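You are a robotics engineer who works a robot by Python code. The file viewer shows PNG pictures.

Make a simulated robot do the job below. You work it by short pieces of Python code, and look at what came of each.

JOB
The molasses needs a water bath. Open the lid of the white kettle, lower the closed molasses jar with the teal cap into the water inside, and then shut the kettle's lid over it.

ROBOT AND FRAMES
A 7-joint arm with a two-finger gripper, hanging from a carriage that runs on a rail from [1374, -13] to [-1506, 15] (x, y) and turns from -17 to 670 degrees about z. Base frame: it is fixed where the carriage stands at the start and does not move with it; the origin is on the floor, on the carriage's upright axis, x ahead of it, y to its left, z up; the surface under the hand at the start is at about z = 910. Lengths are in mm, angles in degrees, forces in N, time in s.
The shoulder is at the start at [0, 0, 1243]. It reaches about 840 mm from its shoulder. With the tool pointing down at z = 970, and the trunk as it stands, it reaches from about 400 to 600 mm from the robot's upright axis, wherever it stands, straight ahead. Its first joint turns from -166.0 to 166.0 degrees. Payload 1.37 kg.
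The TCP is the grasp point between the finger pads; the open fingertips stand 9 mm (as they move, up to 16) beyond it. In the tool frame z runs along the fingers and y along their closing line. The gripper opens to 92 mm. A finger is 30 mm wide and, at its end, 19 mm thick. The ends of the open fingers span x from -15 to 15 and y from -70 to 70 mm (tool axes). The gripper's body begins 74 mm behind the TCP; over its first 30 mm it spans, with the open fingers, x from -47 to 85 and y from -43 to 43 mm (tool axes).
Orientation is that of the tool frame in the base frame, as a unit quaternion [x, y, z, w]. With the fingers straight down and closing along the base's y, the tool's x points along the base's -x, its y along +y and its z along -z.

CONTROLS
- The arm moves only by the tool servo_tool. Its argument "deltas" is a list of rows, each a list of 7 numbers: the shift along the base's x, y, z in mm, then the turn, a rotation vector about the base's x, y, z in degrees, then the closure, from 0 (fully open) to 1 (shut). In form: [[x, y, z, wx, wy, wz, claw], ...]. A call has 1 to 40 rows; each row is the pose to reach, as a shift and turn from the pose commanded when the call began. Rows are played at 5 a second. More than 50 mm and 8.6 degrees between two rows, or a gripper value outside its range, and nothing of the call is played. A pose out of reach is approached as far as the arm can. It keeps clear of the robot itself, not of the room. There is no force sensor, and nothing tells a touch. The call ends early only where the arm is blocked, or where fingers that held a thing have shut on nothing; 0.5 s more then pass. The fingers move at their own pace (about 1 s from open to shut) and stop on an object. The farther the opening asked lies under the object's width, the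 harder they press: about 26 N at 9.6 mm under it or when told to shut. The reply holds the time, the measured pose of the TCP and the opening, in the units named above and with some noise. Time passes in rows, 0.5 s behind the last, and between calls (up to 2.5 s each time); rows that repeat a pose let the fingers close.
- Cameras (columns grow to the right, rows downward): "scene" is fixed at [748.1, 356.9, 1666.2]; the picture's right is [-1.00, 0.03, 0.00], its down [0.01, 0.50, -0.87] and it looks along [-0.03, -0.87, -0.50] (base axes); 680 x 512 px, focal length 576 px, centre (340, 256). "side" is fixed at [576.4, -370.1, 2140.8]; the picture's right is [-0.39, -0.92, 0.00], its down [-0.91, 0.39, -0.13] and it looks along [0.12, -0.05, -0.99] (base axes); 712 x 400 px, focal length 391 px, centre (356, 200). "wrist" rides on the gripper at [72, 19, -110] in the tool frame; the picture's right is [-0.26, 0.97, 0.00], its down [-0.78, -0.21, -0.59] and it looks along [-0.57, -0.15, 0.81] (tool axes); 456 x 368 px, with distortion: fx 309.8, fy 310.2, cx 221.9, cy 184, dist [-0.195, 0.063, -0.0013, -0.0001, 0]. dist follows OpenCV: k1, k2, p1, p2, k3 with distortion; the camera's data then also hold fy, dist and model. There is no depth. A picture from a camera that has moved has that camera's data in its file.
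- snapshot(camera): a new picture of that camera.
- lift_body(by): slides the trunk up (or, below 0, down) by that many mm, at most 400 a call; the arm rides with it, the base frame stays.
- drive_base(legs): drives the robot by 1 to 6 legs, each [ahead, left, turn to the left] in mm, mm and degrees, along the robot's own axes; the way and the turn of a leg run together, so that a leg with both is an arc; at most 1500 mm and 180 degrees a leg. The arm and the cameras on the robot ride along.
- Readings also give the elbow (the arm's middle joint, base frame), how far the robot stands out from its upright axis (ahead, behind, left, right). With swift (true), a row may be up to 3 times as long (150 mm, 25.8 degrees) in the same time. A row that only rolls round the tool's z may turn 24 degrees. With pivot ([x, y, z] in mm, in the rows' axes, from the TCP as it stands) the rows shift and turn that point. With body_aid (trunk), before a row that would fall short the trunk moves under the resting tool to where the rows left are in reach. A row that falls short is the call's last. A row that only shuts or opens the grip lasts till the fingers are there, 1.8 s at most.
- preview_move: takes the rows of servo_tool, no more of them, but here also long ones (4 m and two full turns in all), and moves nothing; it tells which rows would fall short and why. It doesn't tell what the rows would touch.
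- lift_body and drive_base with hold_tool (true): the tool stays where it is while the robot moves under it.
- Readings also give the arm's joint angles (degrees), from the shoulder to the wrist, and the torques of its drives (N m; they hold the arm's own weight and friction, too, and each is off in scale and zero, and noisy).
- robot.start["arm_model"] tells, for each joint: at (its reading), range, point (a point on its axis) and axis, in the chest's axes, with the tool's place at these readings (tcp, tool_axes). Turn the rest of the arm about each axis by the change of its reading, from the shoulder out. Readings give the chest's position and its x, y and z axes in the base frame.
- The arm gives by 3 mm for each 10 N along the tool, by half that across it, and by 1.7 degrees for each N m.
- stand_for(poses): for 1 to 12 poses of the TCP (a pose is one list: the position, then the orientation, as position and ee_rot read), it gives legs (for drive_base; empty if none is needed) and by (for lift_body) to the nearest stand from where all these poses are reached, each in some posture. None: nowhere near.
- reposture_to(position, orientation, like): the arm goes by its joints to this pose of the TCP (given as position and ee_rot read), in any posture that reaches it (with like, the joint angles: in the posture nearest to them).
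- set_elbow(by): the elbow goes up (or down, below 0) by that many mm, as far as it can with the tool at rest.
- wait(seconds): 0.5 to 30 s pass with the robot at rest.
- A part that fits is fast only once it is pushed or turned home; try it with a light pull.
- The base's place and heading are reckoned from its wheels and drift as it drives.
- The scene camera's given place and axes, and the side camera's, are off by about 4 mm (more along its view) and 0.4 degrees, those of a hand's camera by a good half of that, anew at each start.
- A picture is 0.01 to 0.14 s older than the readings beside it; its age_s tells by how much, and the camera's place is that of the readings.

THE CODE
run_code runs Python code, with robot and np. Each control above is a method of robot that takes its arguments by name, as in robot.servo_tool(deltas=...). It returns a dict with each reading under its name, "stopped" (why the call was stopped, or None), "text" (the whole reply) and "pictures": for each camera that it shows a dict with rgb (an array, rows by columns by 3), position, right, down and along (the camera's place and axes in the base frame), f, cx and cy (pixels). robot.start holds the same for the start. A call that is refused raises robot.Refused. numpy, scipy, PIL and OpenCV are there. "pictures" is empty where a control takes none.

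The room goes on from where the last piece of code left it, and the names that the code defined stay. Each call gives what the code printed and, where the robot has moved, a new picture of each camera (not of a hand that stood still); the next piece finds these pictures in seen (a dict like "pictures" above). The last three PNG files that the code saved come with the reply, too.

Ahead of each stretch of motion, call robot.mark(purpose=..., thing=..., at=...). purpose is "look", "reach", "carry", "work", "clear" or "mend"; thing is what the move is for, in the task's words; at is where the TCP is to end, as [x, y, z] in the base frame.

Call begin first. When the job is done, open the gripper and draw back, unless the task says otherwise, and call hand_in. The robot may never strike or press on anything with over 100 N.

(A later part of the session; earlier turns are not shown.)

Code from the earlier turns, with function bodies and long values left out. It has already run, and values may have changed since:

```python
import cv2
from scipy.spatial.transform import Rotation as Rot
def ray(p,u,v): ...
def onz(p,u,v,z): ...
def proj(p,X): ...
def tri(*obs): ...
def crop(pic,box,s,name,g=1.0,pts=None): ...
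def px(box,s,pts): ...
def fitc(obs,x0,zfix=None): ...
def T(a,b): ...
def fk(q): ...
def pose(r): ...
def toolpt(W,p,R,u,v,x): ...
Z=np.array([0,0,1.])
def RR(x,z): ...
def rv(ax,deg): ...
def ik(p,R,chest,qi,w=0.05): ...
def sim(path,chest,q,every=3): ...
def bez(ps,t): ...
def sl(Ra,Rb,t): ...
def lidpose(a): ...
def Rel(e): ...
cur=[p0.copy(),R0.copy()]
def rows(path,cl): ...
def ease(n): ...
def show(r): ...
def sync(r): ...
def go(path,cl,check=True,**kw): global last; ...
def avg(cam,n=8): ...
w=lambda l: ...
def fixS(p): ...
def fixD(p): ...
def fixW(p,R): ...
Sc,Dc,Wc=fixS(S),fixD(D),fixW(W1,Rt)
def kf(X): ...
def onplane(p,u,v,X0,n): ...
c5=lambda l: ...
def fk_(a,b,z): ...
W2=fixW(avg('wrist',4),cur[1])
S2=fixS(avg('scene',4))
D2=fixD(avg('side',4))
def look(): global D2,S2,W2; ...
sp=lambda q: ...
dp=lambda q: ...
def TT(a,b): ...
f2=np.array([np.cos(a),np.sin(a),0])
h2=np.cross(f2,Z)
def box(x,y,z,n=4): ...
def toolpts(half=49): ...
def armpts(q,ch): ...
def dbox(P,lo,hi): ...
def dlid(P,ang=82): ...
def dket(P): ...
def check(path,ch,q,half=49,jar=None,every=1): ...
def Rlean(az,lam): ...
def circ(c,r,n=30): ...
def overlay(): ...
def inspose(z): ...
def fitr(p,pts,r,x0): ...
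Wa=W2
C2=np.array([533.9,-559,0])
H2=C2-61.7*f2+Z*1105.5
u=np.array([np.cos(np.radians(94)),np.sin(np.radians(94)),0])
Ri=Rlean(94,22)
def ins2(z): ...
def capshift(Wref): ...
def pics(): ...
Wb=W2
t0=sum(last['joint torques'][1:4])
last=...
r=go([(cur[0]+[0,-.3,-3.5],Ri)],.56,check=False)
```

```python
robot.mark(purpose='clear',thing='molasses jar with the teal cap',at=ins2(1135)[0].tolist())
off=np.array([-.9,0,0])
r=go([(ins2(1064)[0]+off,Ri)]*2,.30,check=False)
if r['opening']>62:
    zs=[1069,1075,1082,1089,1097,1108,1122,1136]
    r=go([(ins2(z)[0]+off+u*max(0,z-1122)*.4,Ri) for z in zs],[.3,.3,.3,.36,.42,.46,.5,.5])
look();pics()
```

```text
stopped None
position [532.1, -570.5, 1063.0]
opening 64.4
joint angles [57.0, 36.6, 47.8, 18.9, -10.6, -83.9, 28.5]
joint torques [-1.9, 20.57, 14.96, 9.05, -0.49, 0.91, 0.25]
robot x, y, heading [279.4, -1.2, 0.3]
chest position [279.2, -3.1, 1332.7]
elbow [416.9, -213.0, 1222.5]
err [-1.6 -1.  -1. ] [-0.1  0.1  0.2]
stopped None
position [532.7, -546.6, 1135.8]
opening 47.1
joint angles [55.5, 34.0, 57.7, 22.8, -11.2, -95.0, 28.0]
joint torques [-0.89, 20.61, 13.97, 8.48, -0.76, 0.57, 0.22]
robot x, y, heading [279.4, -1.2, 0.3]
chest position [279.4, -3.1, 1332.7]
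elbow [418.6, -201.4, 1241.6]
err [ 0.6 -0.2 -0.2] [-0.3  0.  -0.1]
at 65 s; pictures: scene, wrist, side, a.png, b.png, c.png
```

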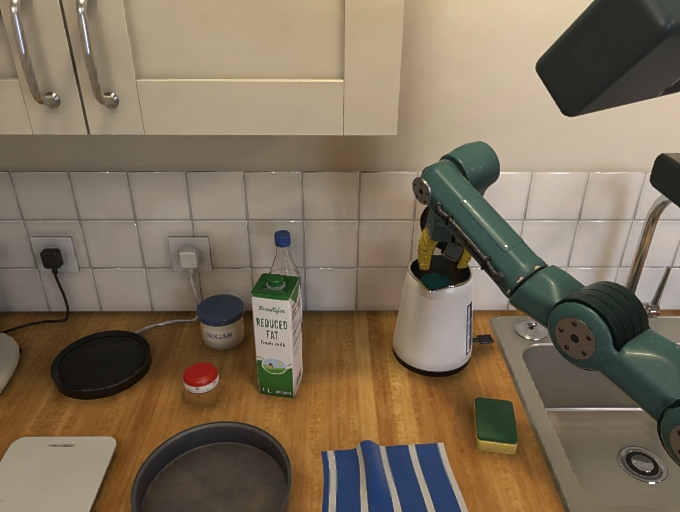

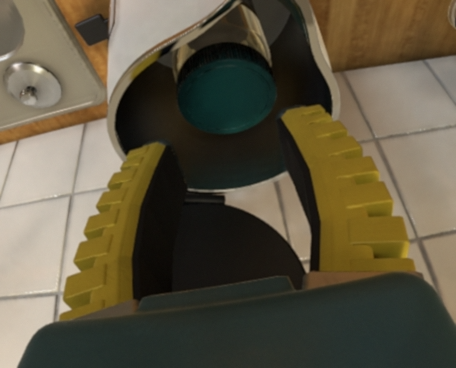

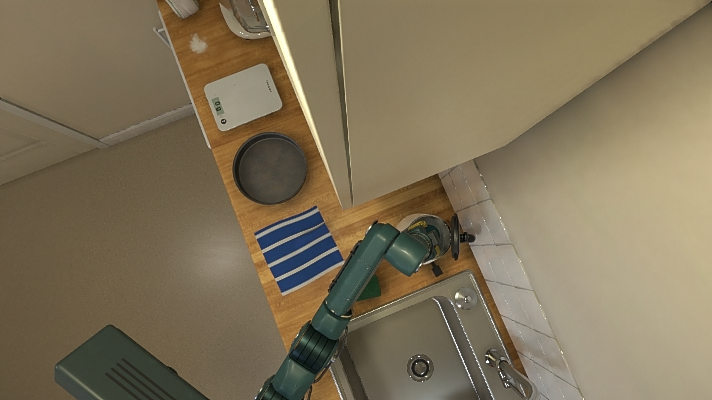

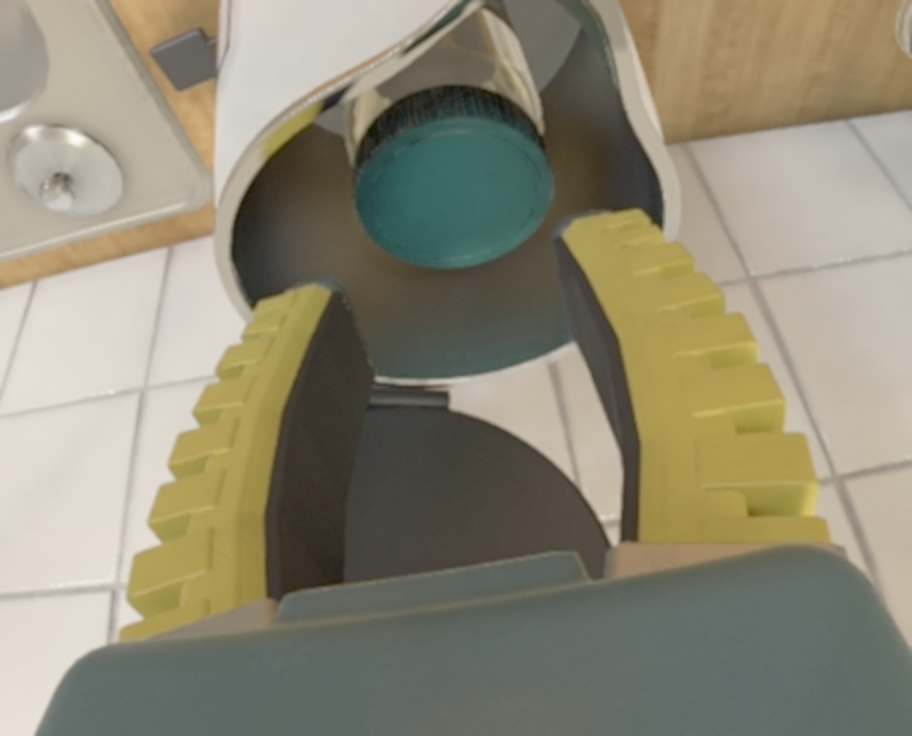

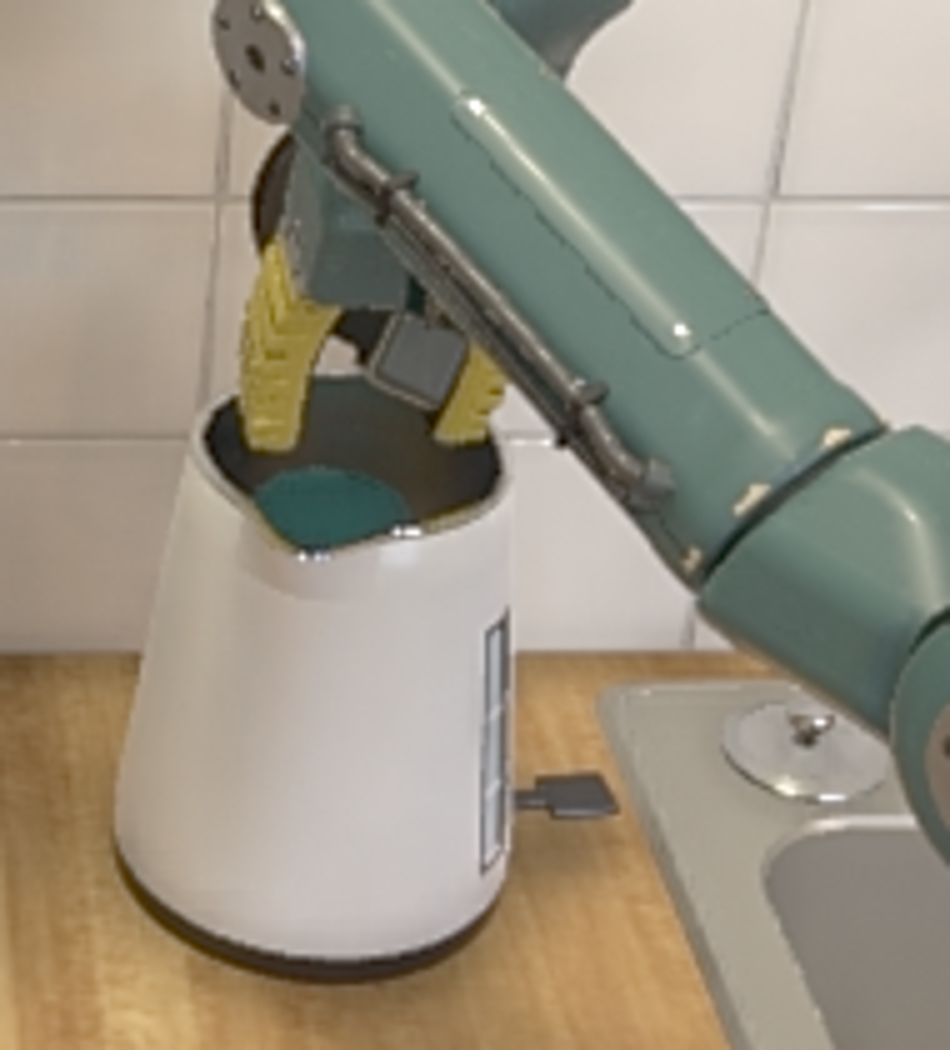

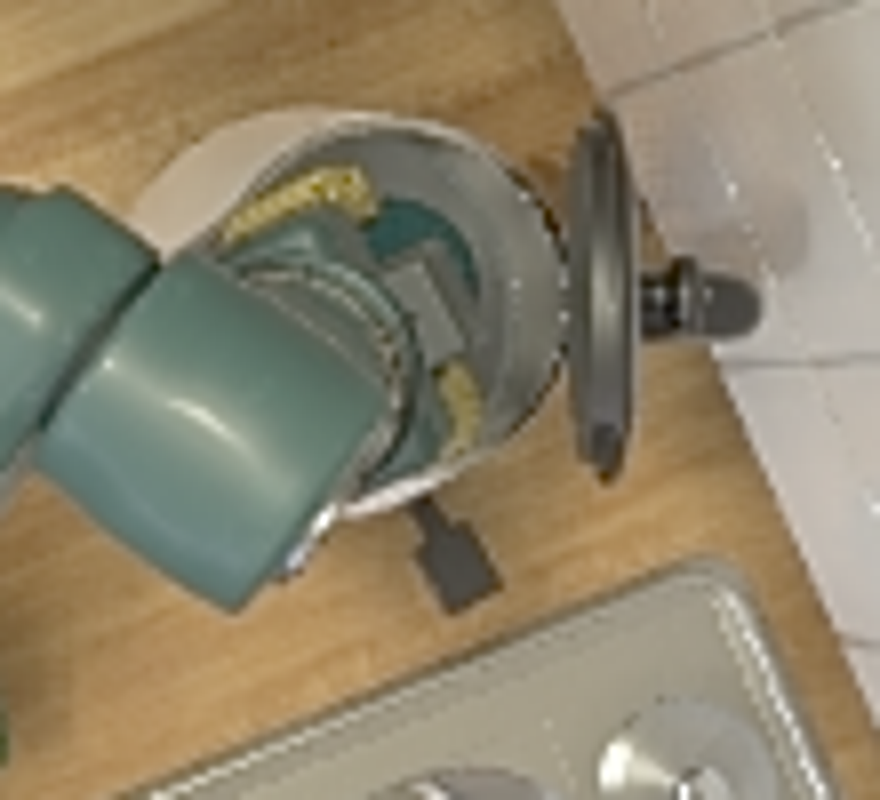

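```python
print('cap',fitr(W2,px((0,0),2,[(356,195),(375,238),(440,267),(510,250),(553,190),(530,140),(460,118),(390,140)]),30.6,[534,-570,1068]))
print('rim',fitr(W2,px((0,0),2,[(265,162),(240,200),(233,245),(243,290),(400,377),(450,376),(520,362),(565,344),(662,205)]),55.3,[534,-560,1102]))
print('hinge',[(lambda X:((X-C2)@f2,(X-C2)@h2))(onz(W2,*q,1105.5)) for q in px((0,0),2,[(372,396),(448,400)])])
def Rel2(e):
    z=h2*np.cos(np.radians(e))-Z*np.sin(np.radians(e)); return np.c_[np.cross(f2,z),f2,z]
Rk2=Rel2(8);Kn2=C2+12.4*f2+Z*1128.5;K2=Kn2-Rk2@[5,0,2]
def lid2(a): return H2+rv(h2,a)@(K2-H2),rv(h2,a)@Rk2
pg,Rg2=lid2(82);pre=pg-Rg2[:,2]*48-Rg2[:,0]*3;print(pg,pre)
c0,Rc=cur[0].copy(),cur[1].copy()
print(np.degrees(Rot.from_matrix(Rg2@Rc.T).magnitude()))
way=[(bez([c0,[490,-520,1180],[395,-545,1215],[400,-625,1205],pre],t),sl(Rc,Rg2,t)) for t in ease(16)]
q=check(way+[lid2(a) for a in (82,60,30,0)],last['chest position'],np.array(last['joint angles']),half=46)
print(robot.preview_move(deltas=rows(way+[lid2(a) for a in range(82,-1,-5)],.5))['text'])
```

```text
cap (array([ 536.9, -571.6, 1064.8]), np.float64(0.8705967872454785))
rim (array([ 533.5, -559. , 1101.7]), np.float64(0.4100092077574402))
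hinge [(np.float64(-61.735795146398765), np.float64(-13.24423921145921)), (np.float64(-63.083591883174186), np.float64(13.135122838508037))]
[ 501.3 -631.4 1182.8] [ 454.3 -621.5 1184.2]
86.42188084315265
0 [ 526. -543. 1142.] [ 57.  31.  61.  25.  -8. -96.  27.] e0 cup 63 tap 316 milk 224 lid 19 ket 15.4 
1 [ 516. -540. 1150.] [ 59.  28.  65.  28.  -4. -97.  27.] e0 cup 77 tap 302 milk 232 lid 20 ket 21.8 
2 [ 504. -538. 1159.] [ 62.  24.  68.  31.   2. -98.  26.] e0 cup 100 tap 278 milk 243 lid 22 ket 29.4 
3 [ 490. -538. 1168.] [ 66.  21.  71.  34.   8. -98.  25.] e0 cup 131 tap 248 milk 257 lid 19 ket 38.8 
4 [ 474. -540. 1177.] [ 70.  19.  73.  36.  15. -98.  25.] e0 cup 167 tap 215 milk 274 lid 21 ket 49.8 
5 [ 458. -545. 1185.] [ 75.  18.  74.  36.  23. -98.  24.] e0 cup 204 tap 180 milk 291 lid 17 ket 60.7 
6 [ 444. -553. 1192.] [ 80.  18.  74.  36.  32. -97.  23.] e0 cup 240 tap 147 milk 309 lid 13 ket 70.3 
7 [ 432. -564. 1197.] [ 84.  20.  72.  35.  40. -95.  22.] e0 cup 261 tap 115 milk 325 lid 15 ket 77.8 
8 [ 424. -575. 1200.] [ 88.  23.  69.  34.  48. -93.  21.] e0 cup 263 tap 85 milk 338 lid 22 ket 82.2 
9 [ 420. -587. 1201.] [ 91.  26.  64.  32.  55. -90.  19.] e0 cup 265 tap 59 milk 347 lid 25 ket 82.1 
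10 [ 420. -599. 1200.] [ 93.  29.  60.  30.  62. -88.  17.] e0 cup 267 tap 38 milk 353 lid 24 ket 79.0 
11 [ 424. -608. 1197.] [ 94.  32.  55.  28.  68. -85.  14.] e0 cup 266 tap 32 milk 355 lid 21 ket 73.4 
12 [ 430. -615. 1194.] [ 94.  34.  50.  27.  74. -83.  12.] e0 cup 264 tap 34 milk 354 lid 19 ket 65.9 
13 [ 438. -619. 1191.] [ 94.  36.  46.  26.  79. -81.  10.] e0 cup 261 tap 40 milk 350 lid 17 ket 57.5 
14 [ 447. -621. 1187.] [ 94.  37.  43.  25.  83. -80.   8.] e0 cup 259 tap 49 milk 344 lid 15 ket 49.2 
15 [ 454. -622. 1184.] [ 94.  38.  41.  25.  86. -79.   6.] e0 cup 256 tap 58 milk 337 lid 12 ket 42.2 
16 [ 501. -631. 1183.] [ 89.  42.  36.  23.  85. -74.   5.] e0 cup 228 tap 105 milk 296 lid 2 ket 32.4 
17 [ 513. -604. 1184.] [ 87.  28.  47.  36.  79. -73.  -7.] e0 cup 219 tap 116 milk 269 lid -6 ket 30.5 
18 [ 528. -569. 1167.] [ 83.  13.  52.  51.  71. -70. -29.] e0 cup 233 tap 133 milk 238 lid -6 ket 27.2 
19 [ 538. -547. 1134.] [ 80.   4.  51.  61.  66. -65. -56.] e0 cup 280 tap 147 milk 224 lid 9 ket 14.9 
every row is in reach
at 65 s; pictures: scene, wrist, side
```

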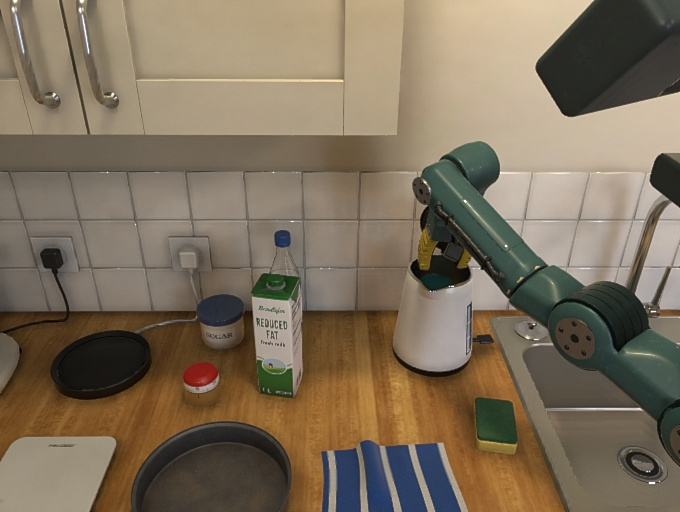

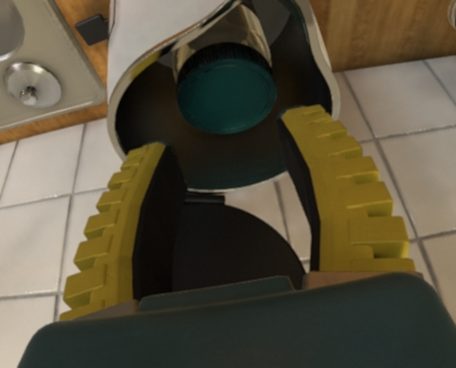

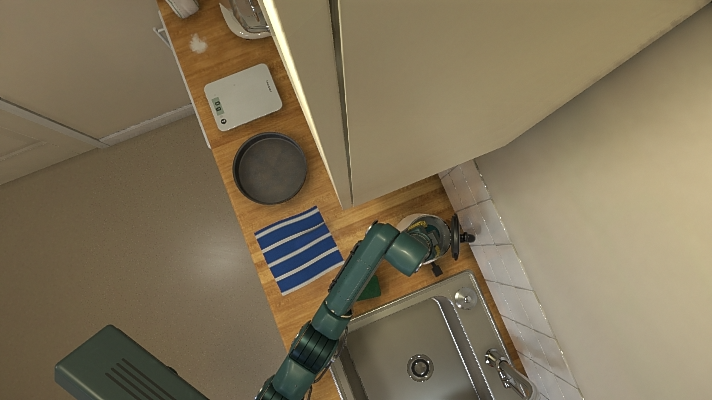

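```python
robot.mark(purpose='reach',thing='lid of the white kettle',at=pg.tolist())
way=[(bez([c0,[488,-516,1180],[398,-542,1215],[406,-625,1205],pre],t),sl(Rc,Rg2,t)) for t in ease(15)]
r=go(way,.5);look()
kn=lambda a:H2+rv(h2,a)@(Kn2-H2)
crop(W2,(0,0,456,368),3,'a.png',0.5,pts=[kn(78),kn(82),kn(86),H2-13*h2,H2+13*h2]);crop(S2,(370,180,560,390),5,'b.png',0.6);crop(D2,(380,200,490,300),8,'c.png',0.6)
```

```text
stopped None
position [452.3, -622.0, 1183.0]
opening 47.1
joint angles [94.2, 38.4, 40.4, 24.0, 86.4, -78.9, 5.4]
joint torques [-1.01, 21.88, 14.82, 8.98, 1.49, 0.53, 0.15]
robot x, y, heading [279.4, -1.2, 0.3]
chest position [279.6, -3.9, 1334.4]
elbow [261.8, -259.9, 1215.6]
err [-2.  -0.5 -1.2] [ 0.2 -0.2 -0.1]
at 68 s; pictures: scene, wrist, side, a.png, b.png, c.png
```

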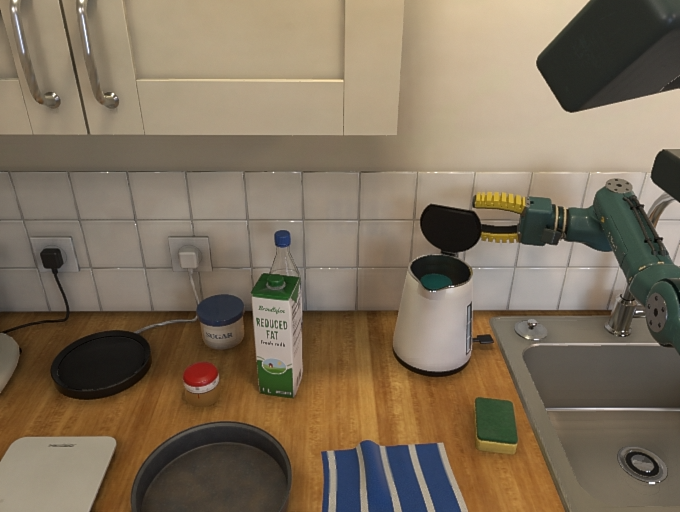

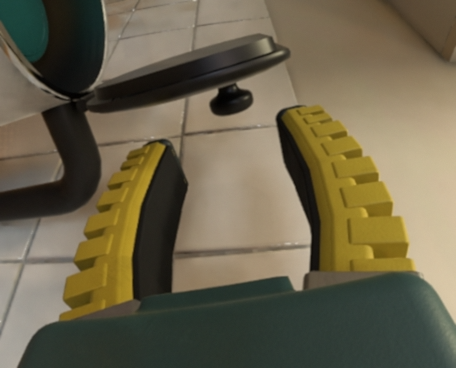

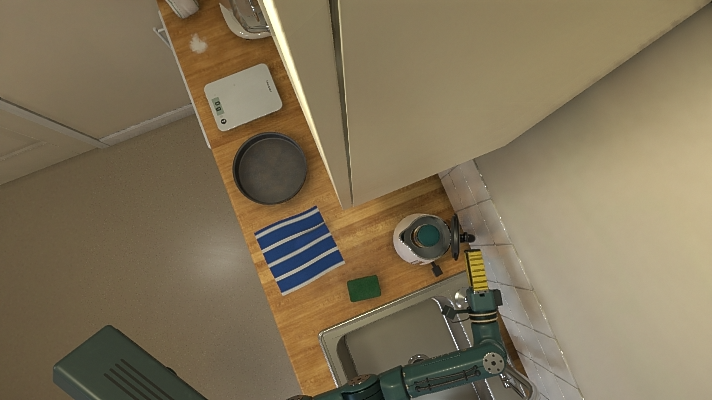

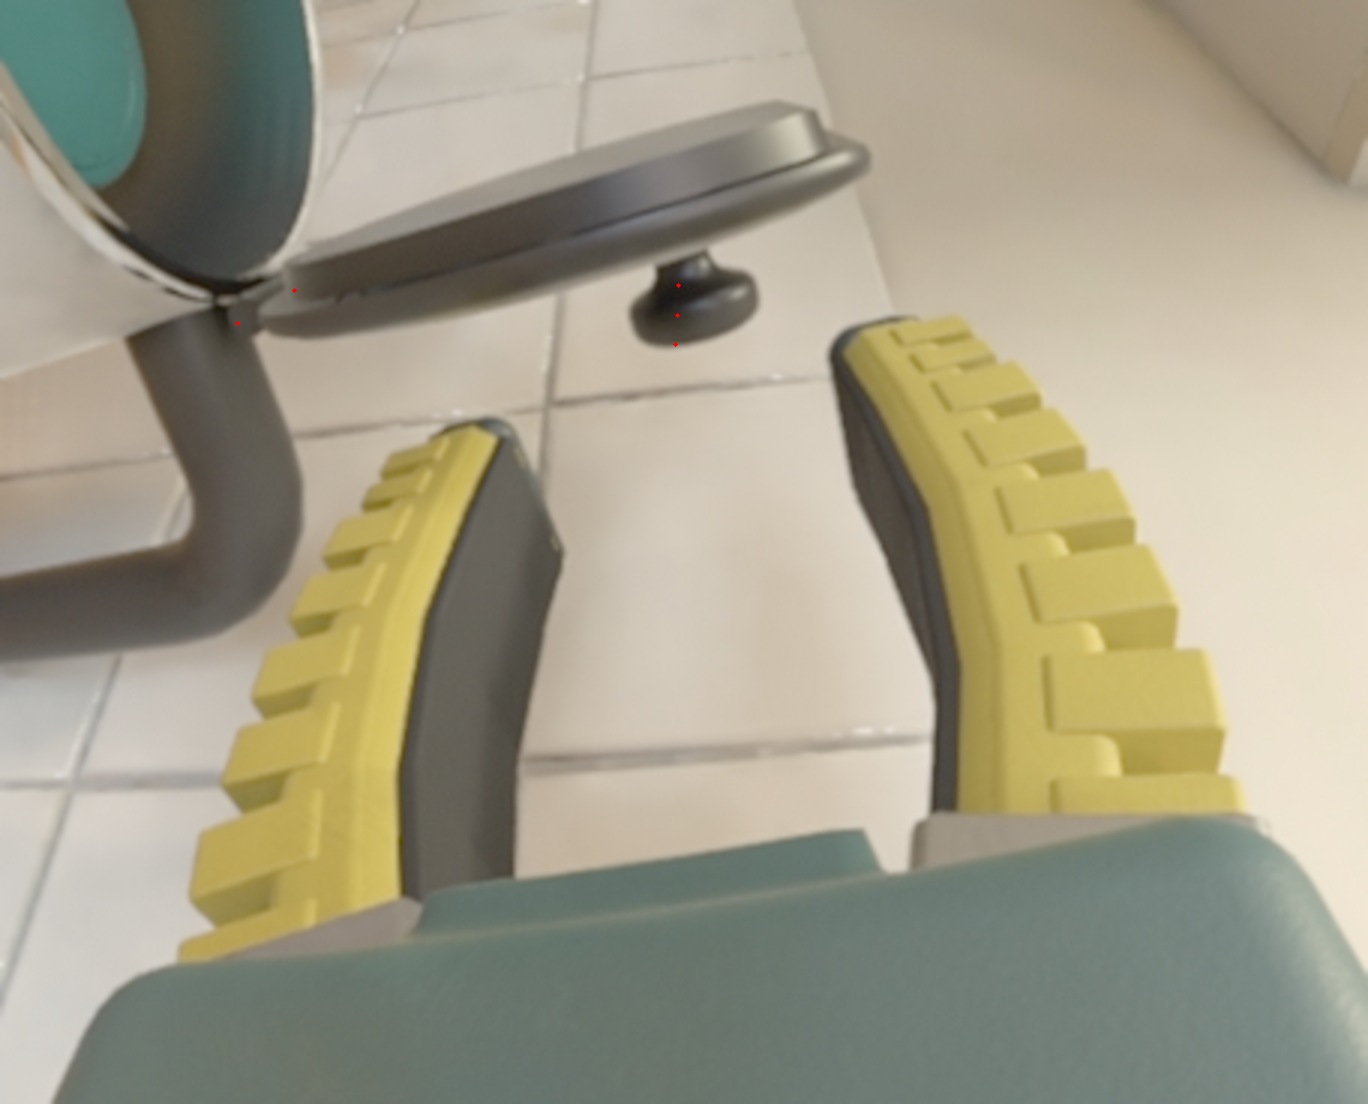

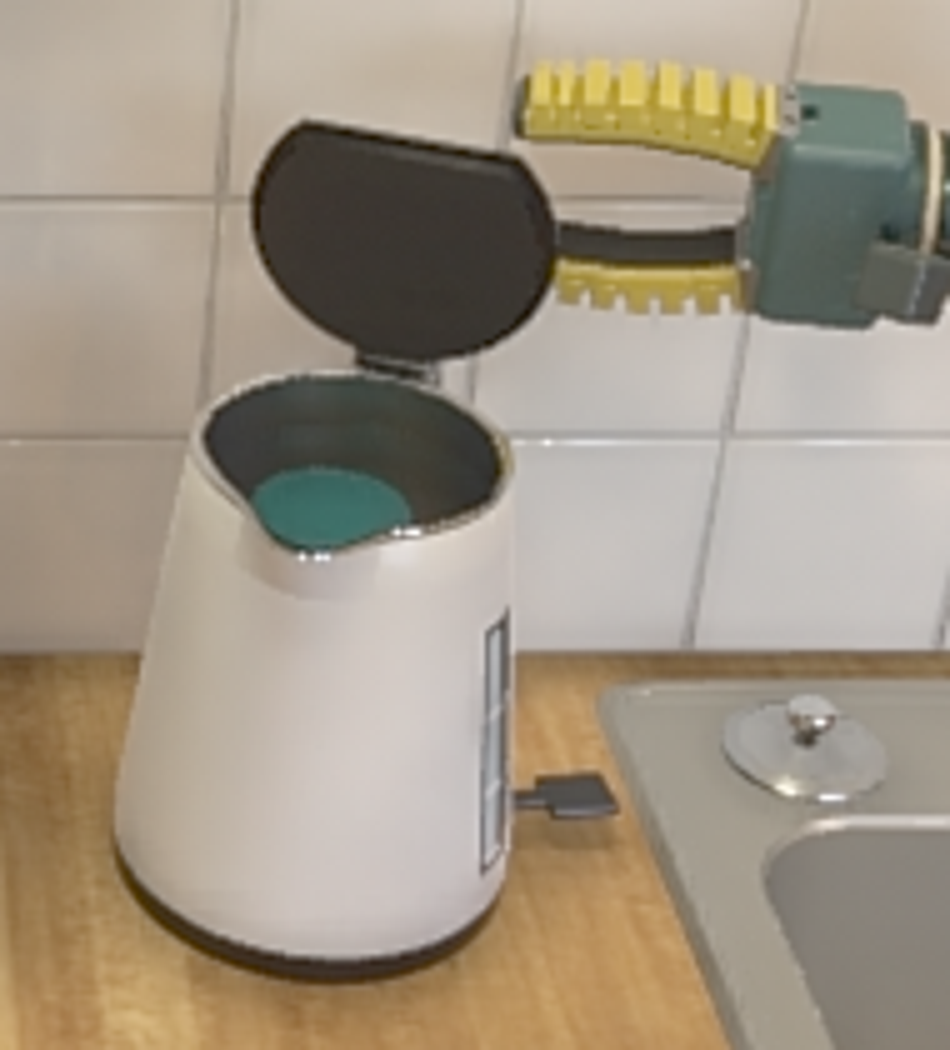

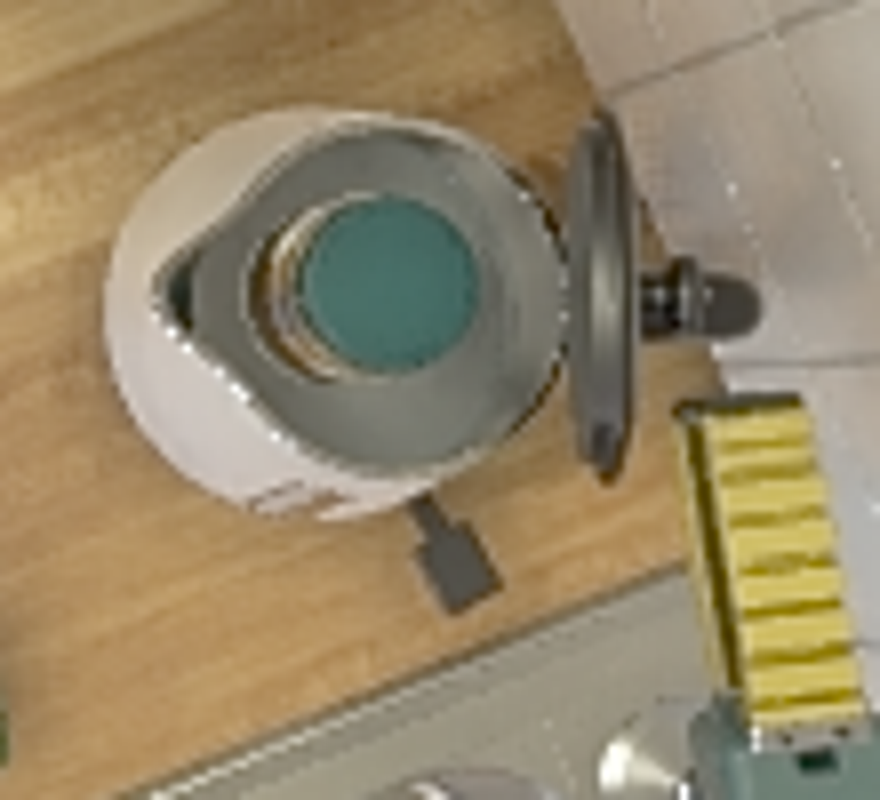

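```python
def lid3(a):
    p,R=lid2(a);return p+Z*3*np.sin(np.radians(a)),R
cur[0]=cur[0]+[-1.3,-.4,-.8]
c0,Rc=cur[0].copy(),cur[1].copy();pg,Rg2=lid3(81)
path=[(bez([c0,pg-Rg2[:,2]*18-Rg2[:,0]*2,pg],t),sl(Rc,Rg2,t)) for t in ease(5)]
r=go(path+[path[-1]],[.5]*5+[.87])
look();pics()
```

```text
stopped None
position [503.1, -629.5, 1185.6]
opening 17.0
joint angles [88.9, 41.9, 36.7, 23.7, 85.3, -74.1, 4.2]
joint torques [-1.06, 21.56, 14.84, 9.3, 1.07, 0.74, 0.23]
robot x, y, heading [279.4, -1.2, 0.3]
chest position [279.7, -3.8, 1334.4]
elbow [285.3, -265.8, 1221.5]
err [ 1.2  0.6 -0.5] [ 0.  -0.1  0.3]
at 70 s; pictures: scene, wrist, side, a.png, b.png, c.png
```

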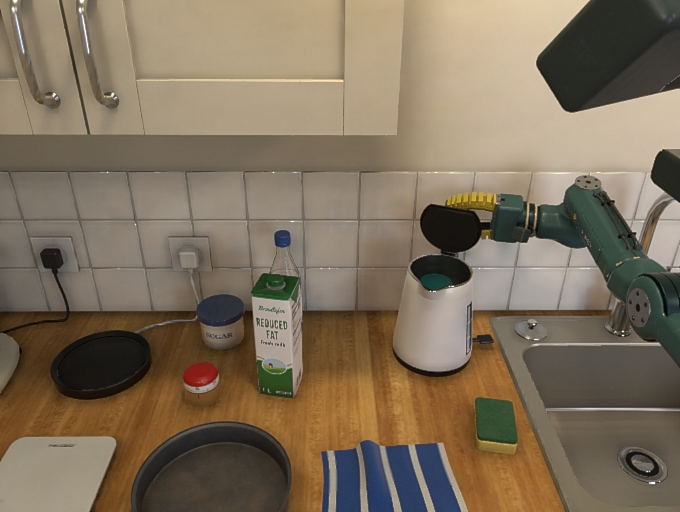

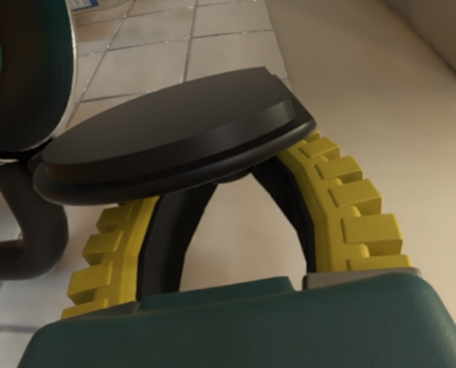

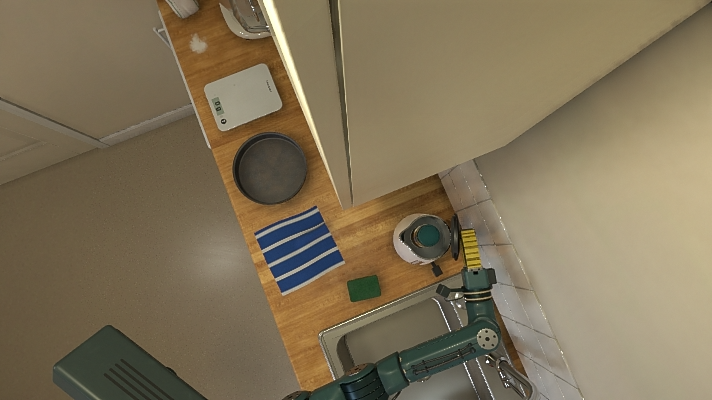

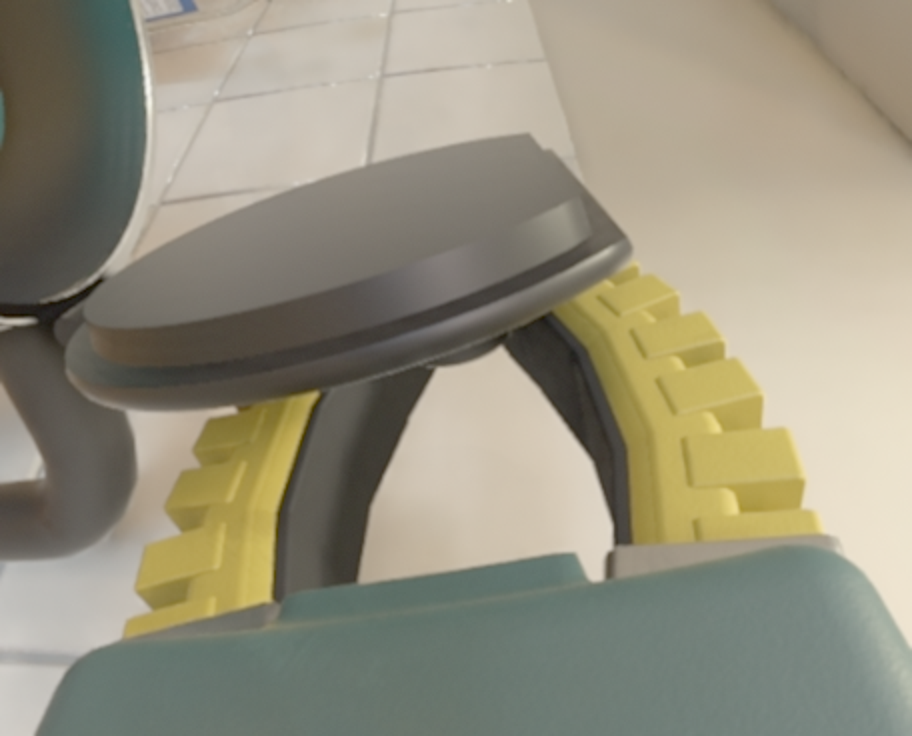

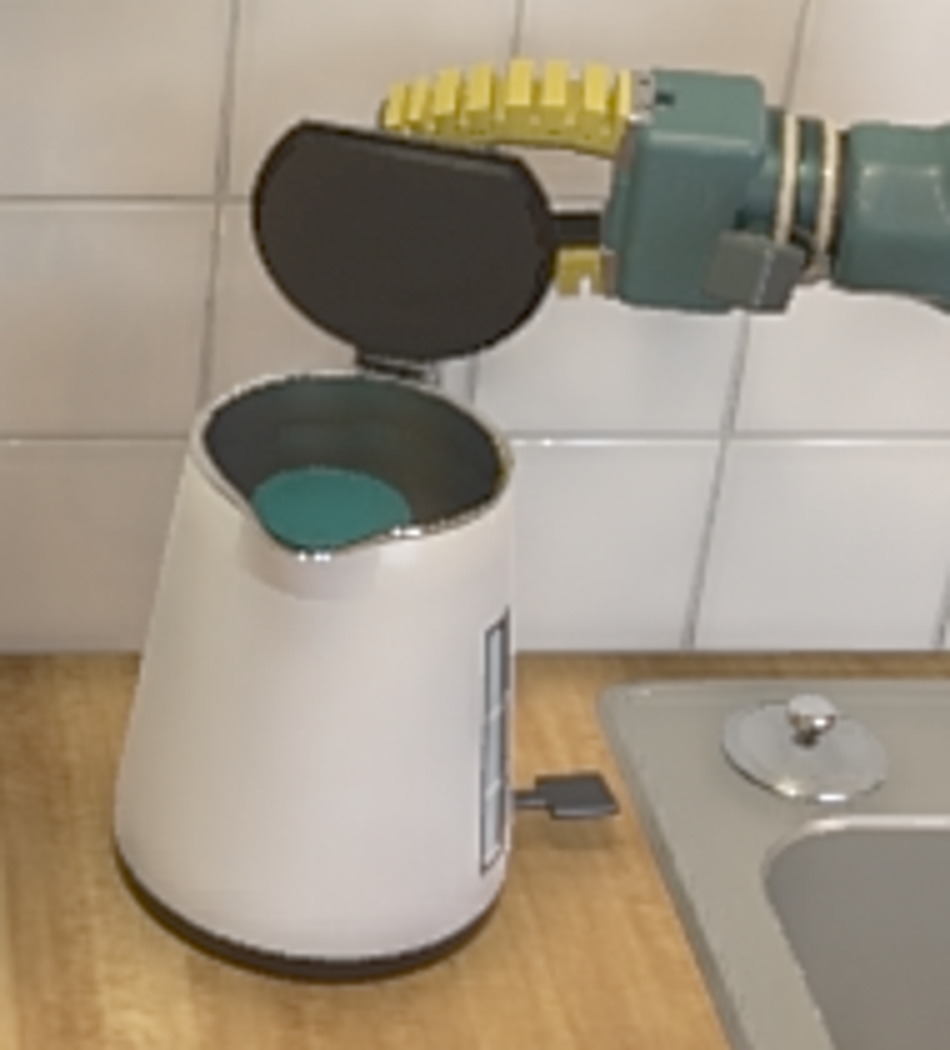

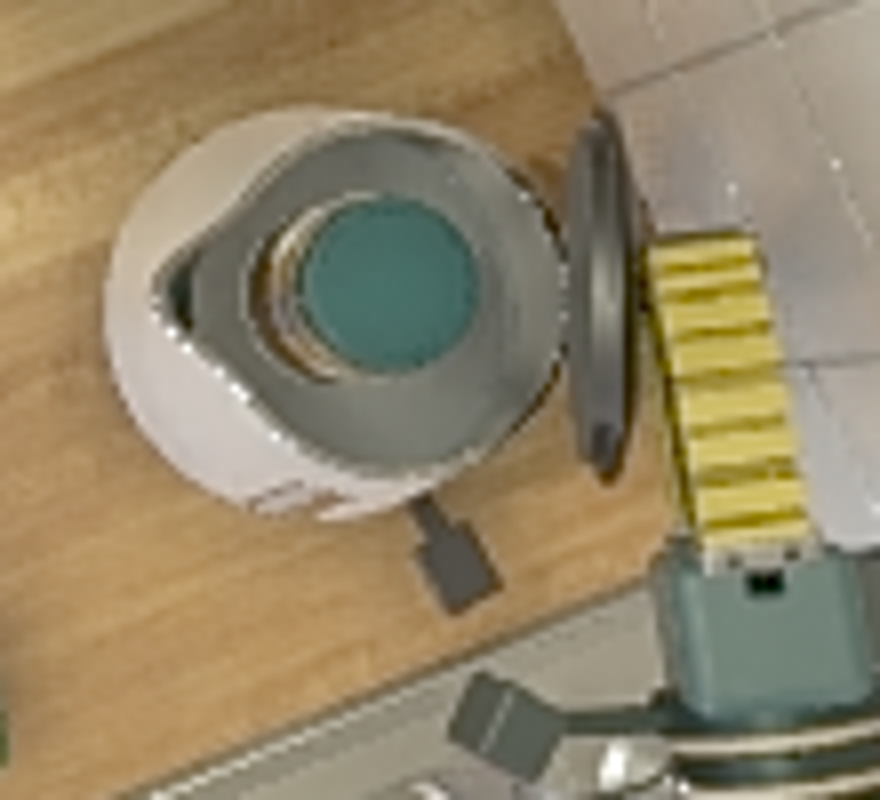

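```python
robot.mark(purpose='work',thing='lid of the white kettle',at=lid3(0)[0].tolist())
path=[lid3(81-80*t) for t in ease(16)]+[(lid3(0)[0]-Z*1.5,lid3(0)[1])]
r=go(path,.87);look();pics()
```

```text
stopped None
position [538.9, -547.7, 1132.8]
opening 14.4
joint angles [80.3, 3.3, 52.4, 59.8, 66.7, -64.1, -57.1]
joint torques [-0.56, 14.36, 12.59, 7.82, 0.38, 0.9, 0.37]
robot x, y, heading [279.4, -1.2, 0.3]
chest position [279.6, -3.8, 1334.5]
elbow [305.7, -158.1, 1120.0]
err [ 1.3 -0.6  0.6] [-0.3 -0.1  0.1]
at 74 s; pictures: scene, wrist, side, a.png, b.png, c.png
```

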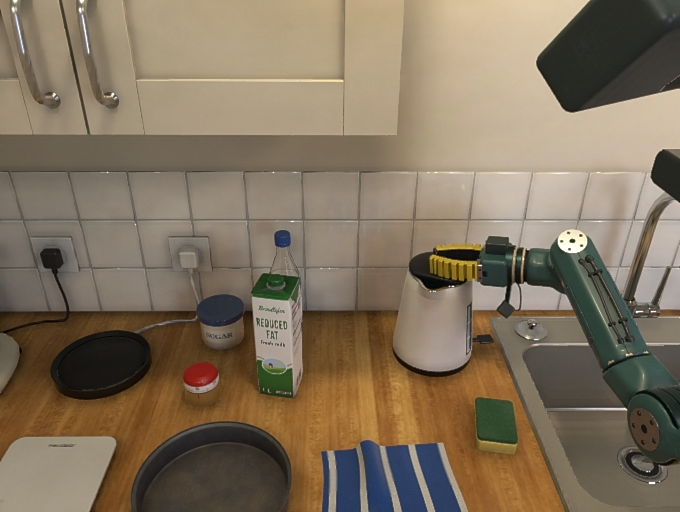

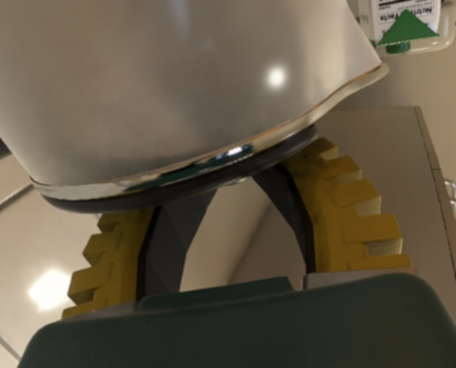

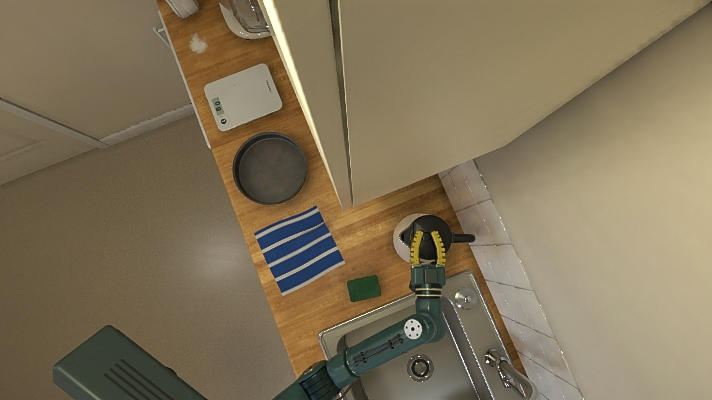

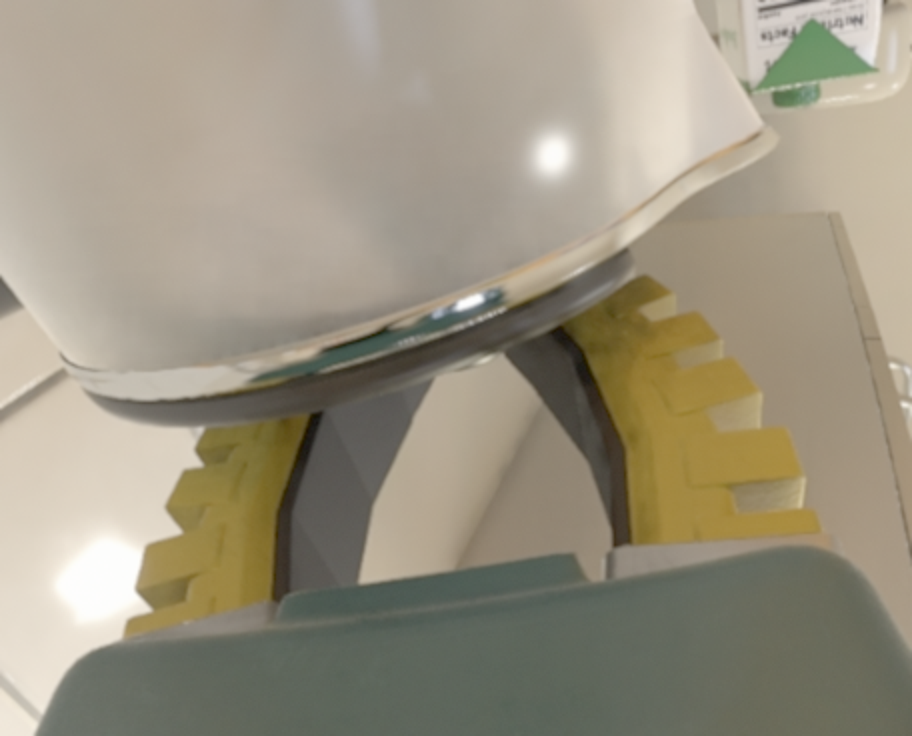

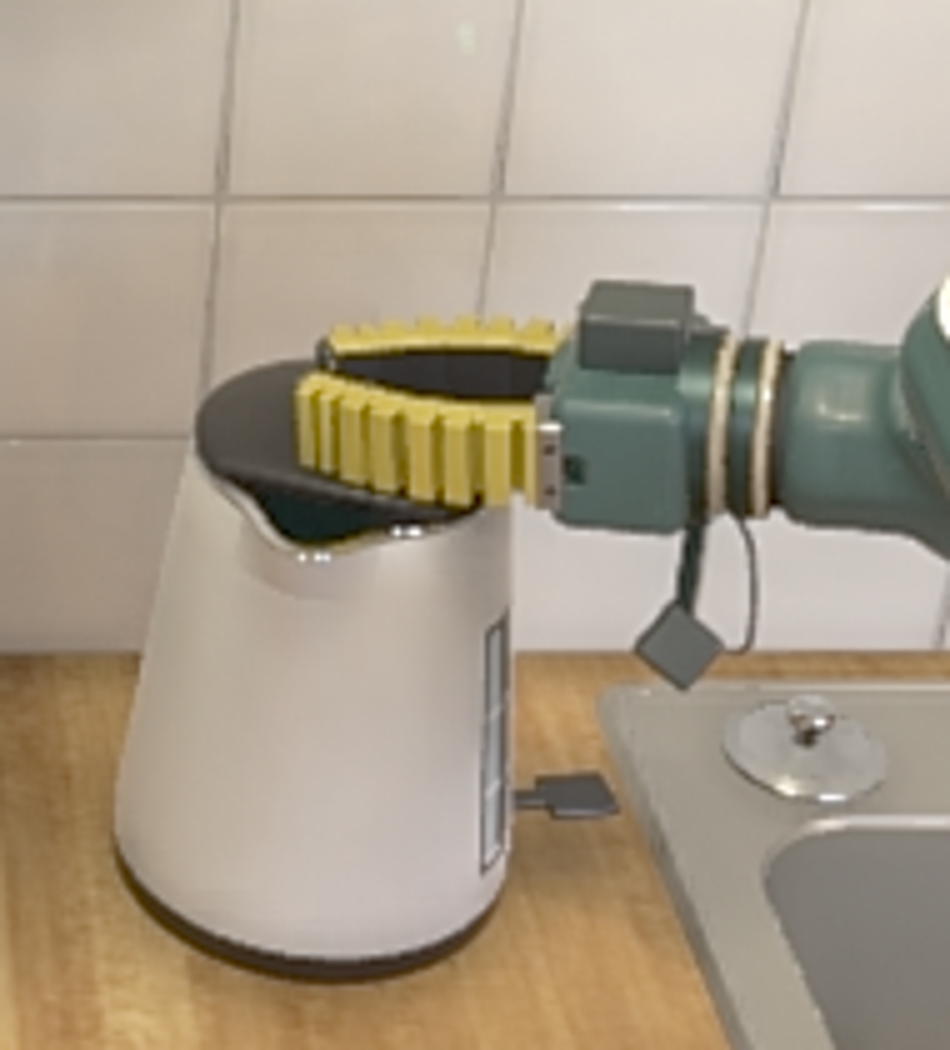

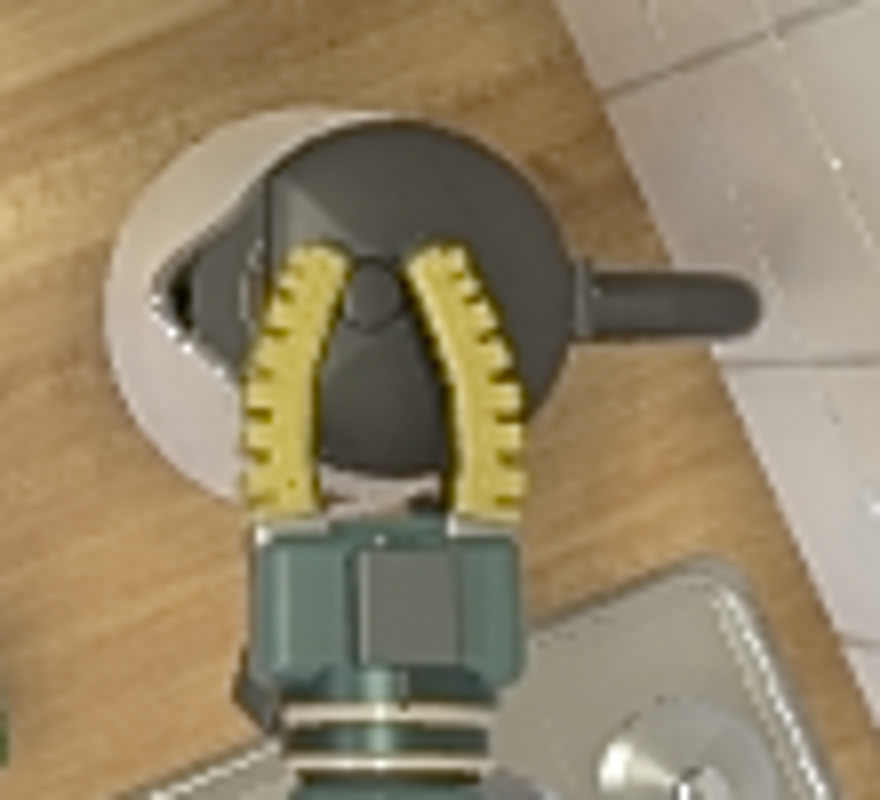

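```python
pe=K2-140*h2+20*f2+Z*60
robot.mark(purpose='clear',thing='lid of the white kettle',at=pe.tolist())
c0=cur[0].copy()
r=go([(c0,cur[1])],.45,check=False)
if r['opening']>40:
    r=go([(bez([c0,c0-45*h2+Z*28,pe],t),Rel2(8+30*t)) for t in ease(8)],np.linspace(.38,0,8))
look();crop(W2,(0,0,456,368),3,'a.png',0.55,pts=[Kn2]);crop(S2,(370,230,510,390),6,'b.png',0.7);crop(Sc,(370,230,510,390),6,'c.png',0.7)
```

```text
stopped None
position [537.1, -547.2, 1132.1]
opening 51.2
joint angles [80.3, 3.3, 52.4, 59.7, 66.6, -64.2, -56.7]
joint torques [-0.71, 16.21, 14.35, 8.75, 0.86, 0.85, 0.24]
robot x, y, heading [279.4, -1.2, 0.3]
chest position [279.6, -3.8, 1334.4]
elbow [305.7, -158.1, 1120.0]
err [-0.5 -0.1 -0.1] [ 0.1 -0.1 -0.3]
stopped None
position [417.2, -473.2, 1193.7]
opening 91.3
joint angles [88.0, -2.7, 72.9, 69.7, 47.3, -104.4, -36.7]
joint torques [-1.2, 13.8, 13.62, 7.43, 0.28, 0.95, 0.18]
robot x, y, heading [279.4, -1.2, 0.3]
chest position [279.6, -3.8, 1334.4]
elbow [286.9, -154.3, 1157.0]
err [ 0.2  0.2 -0. ] [ 0.  -0.2 -0. ]
at 77 s; pictures: scene, wrist, side, a.png, b.png, c.png
```

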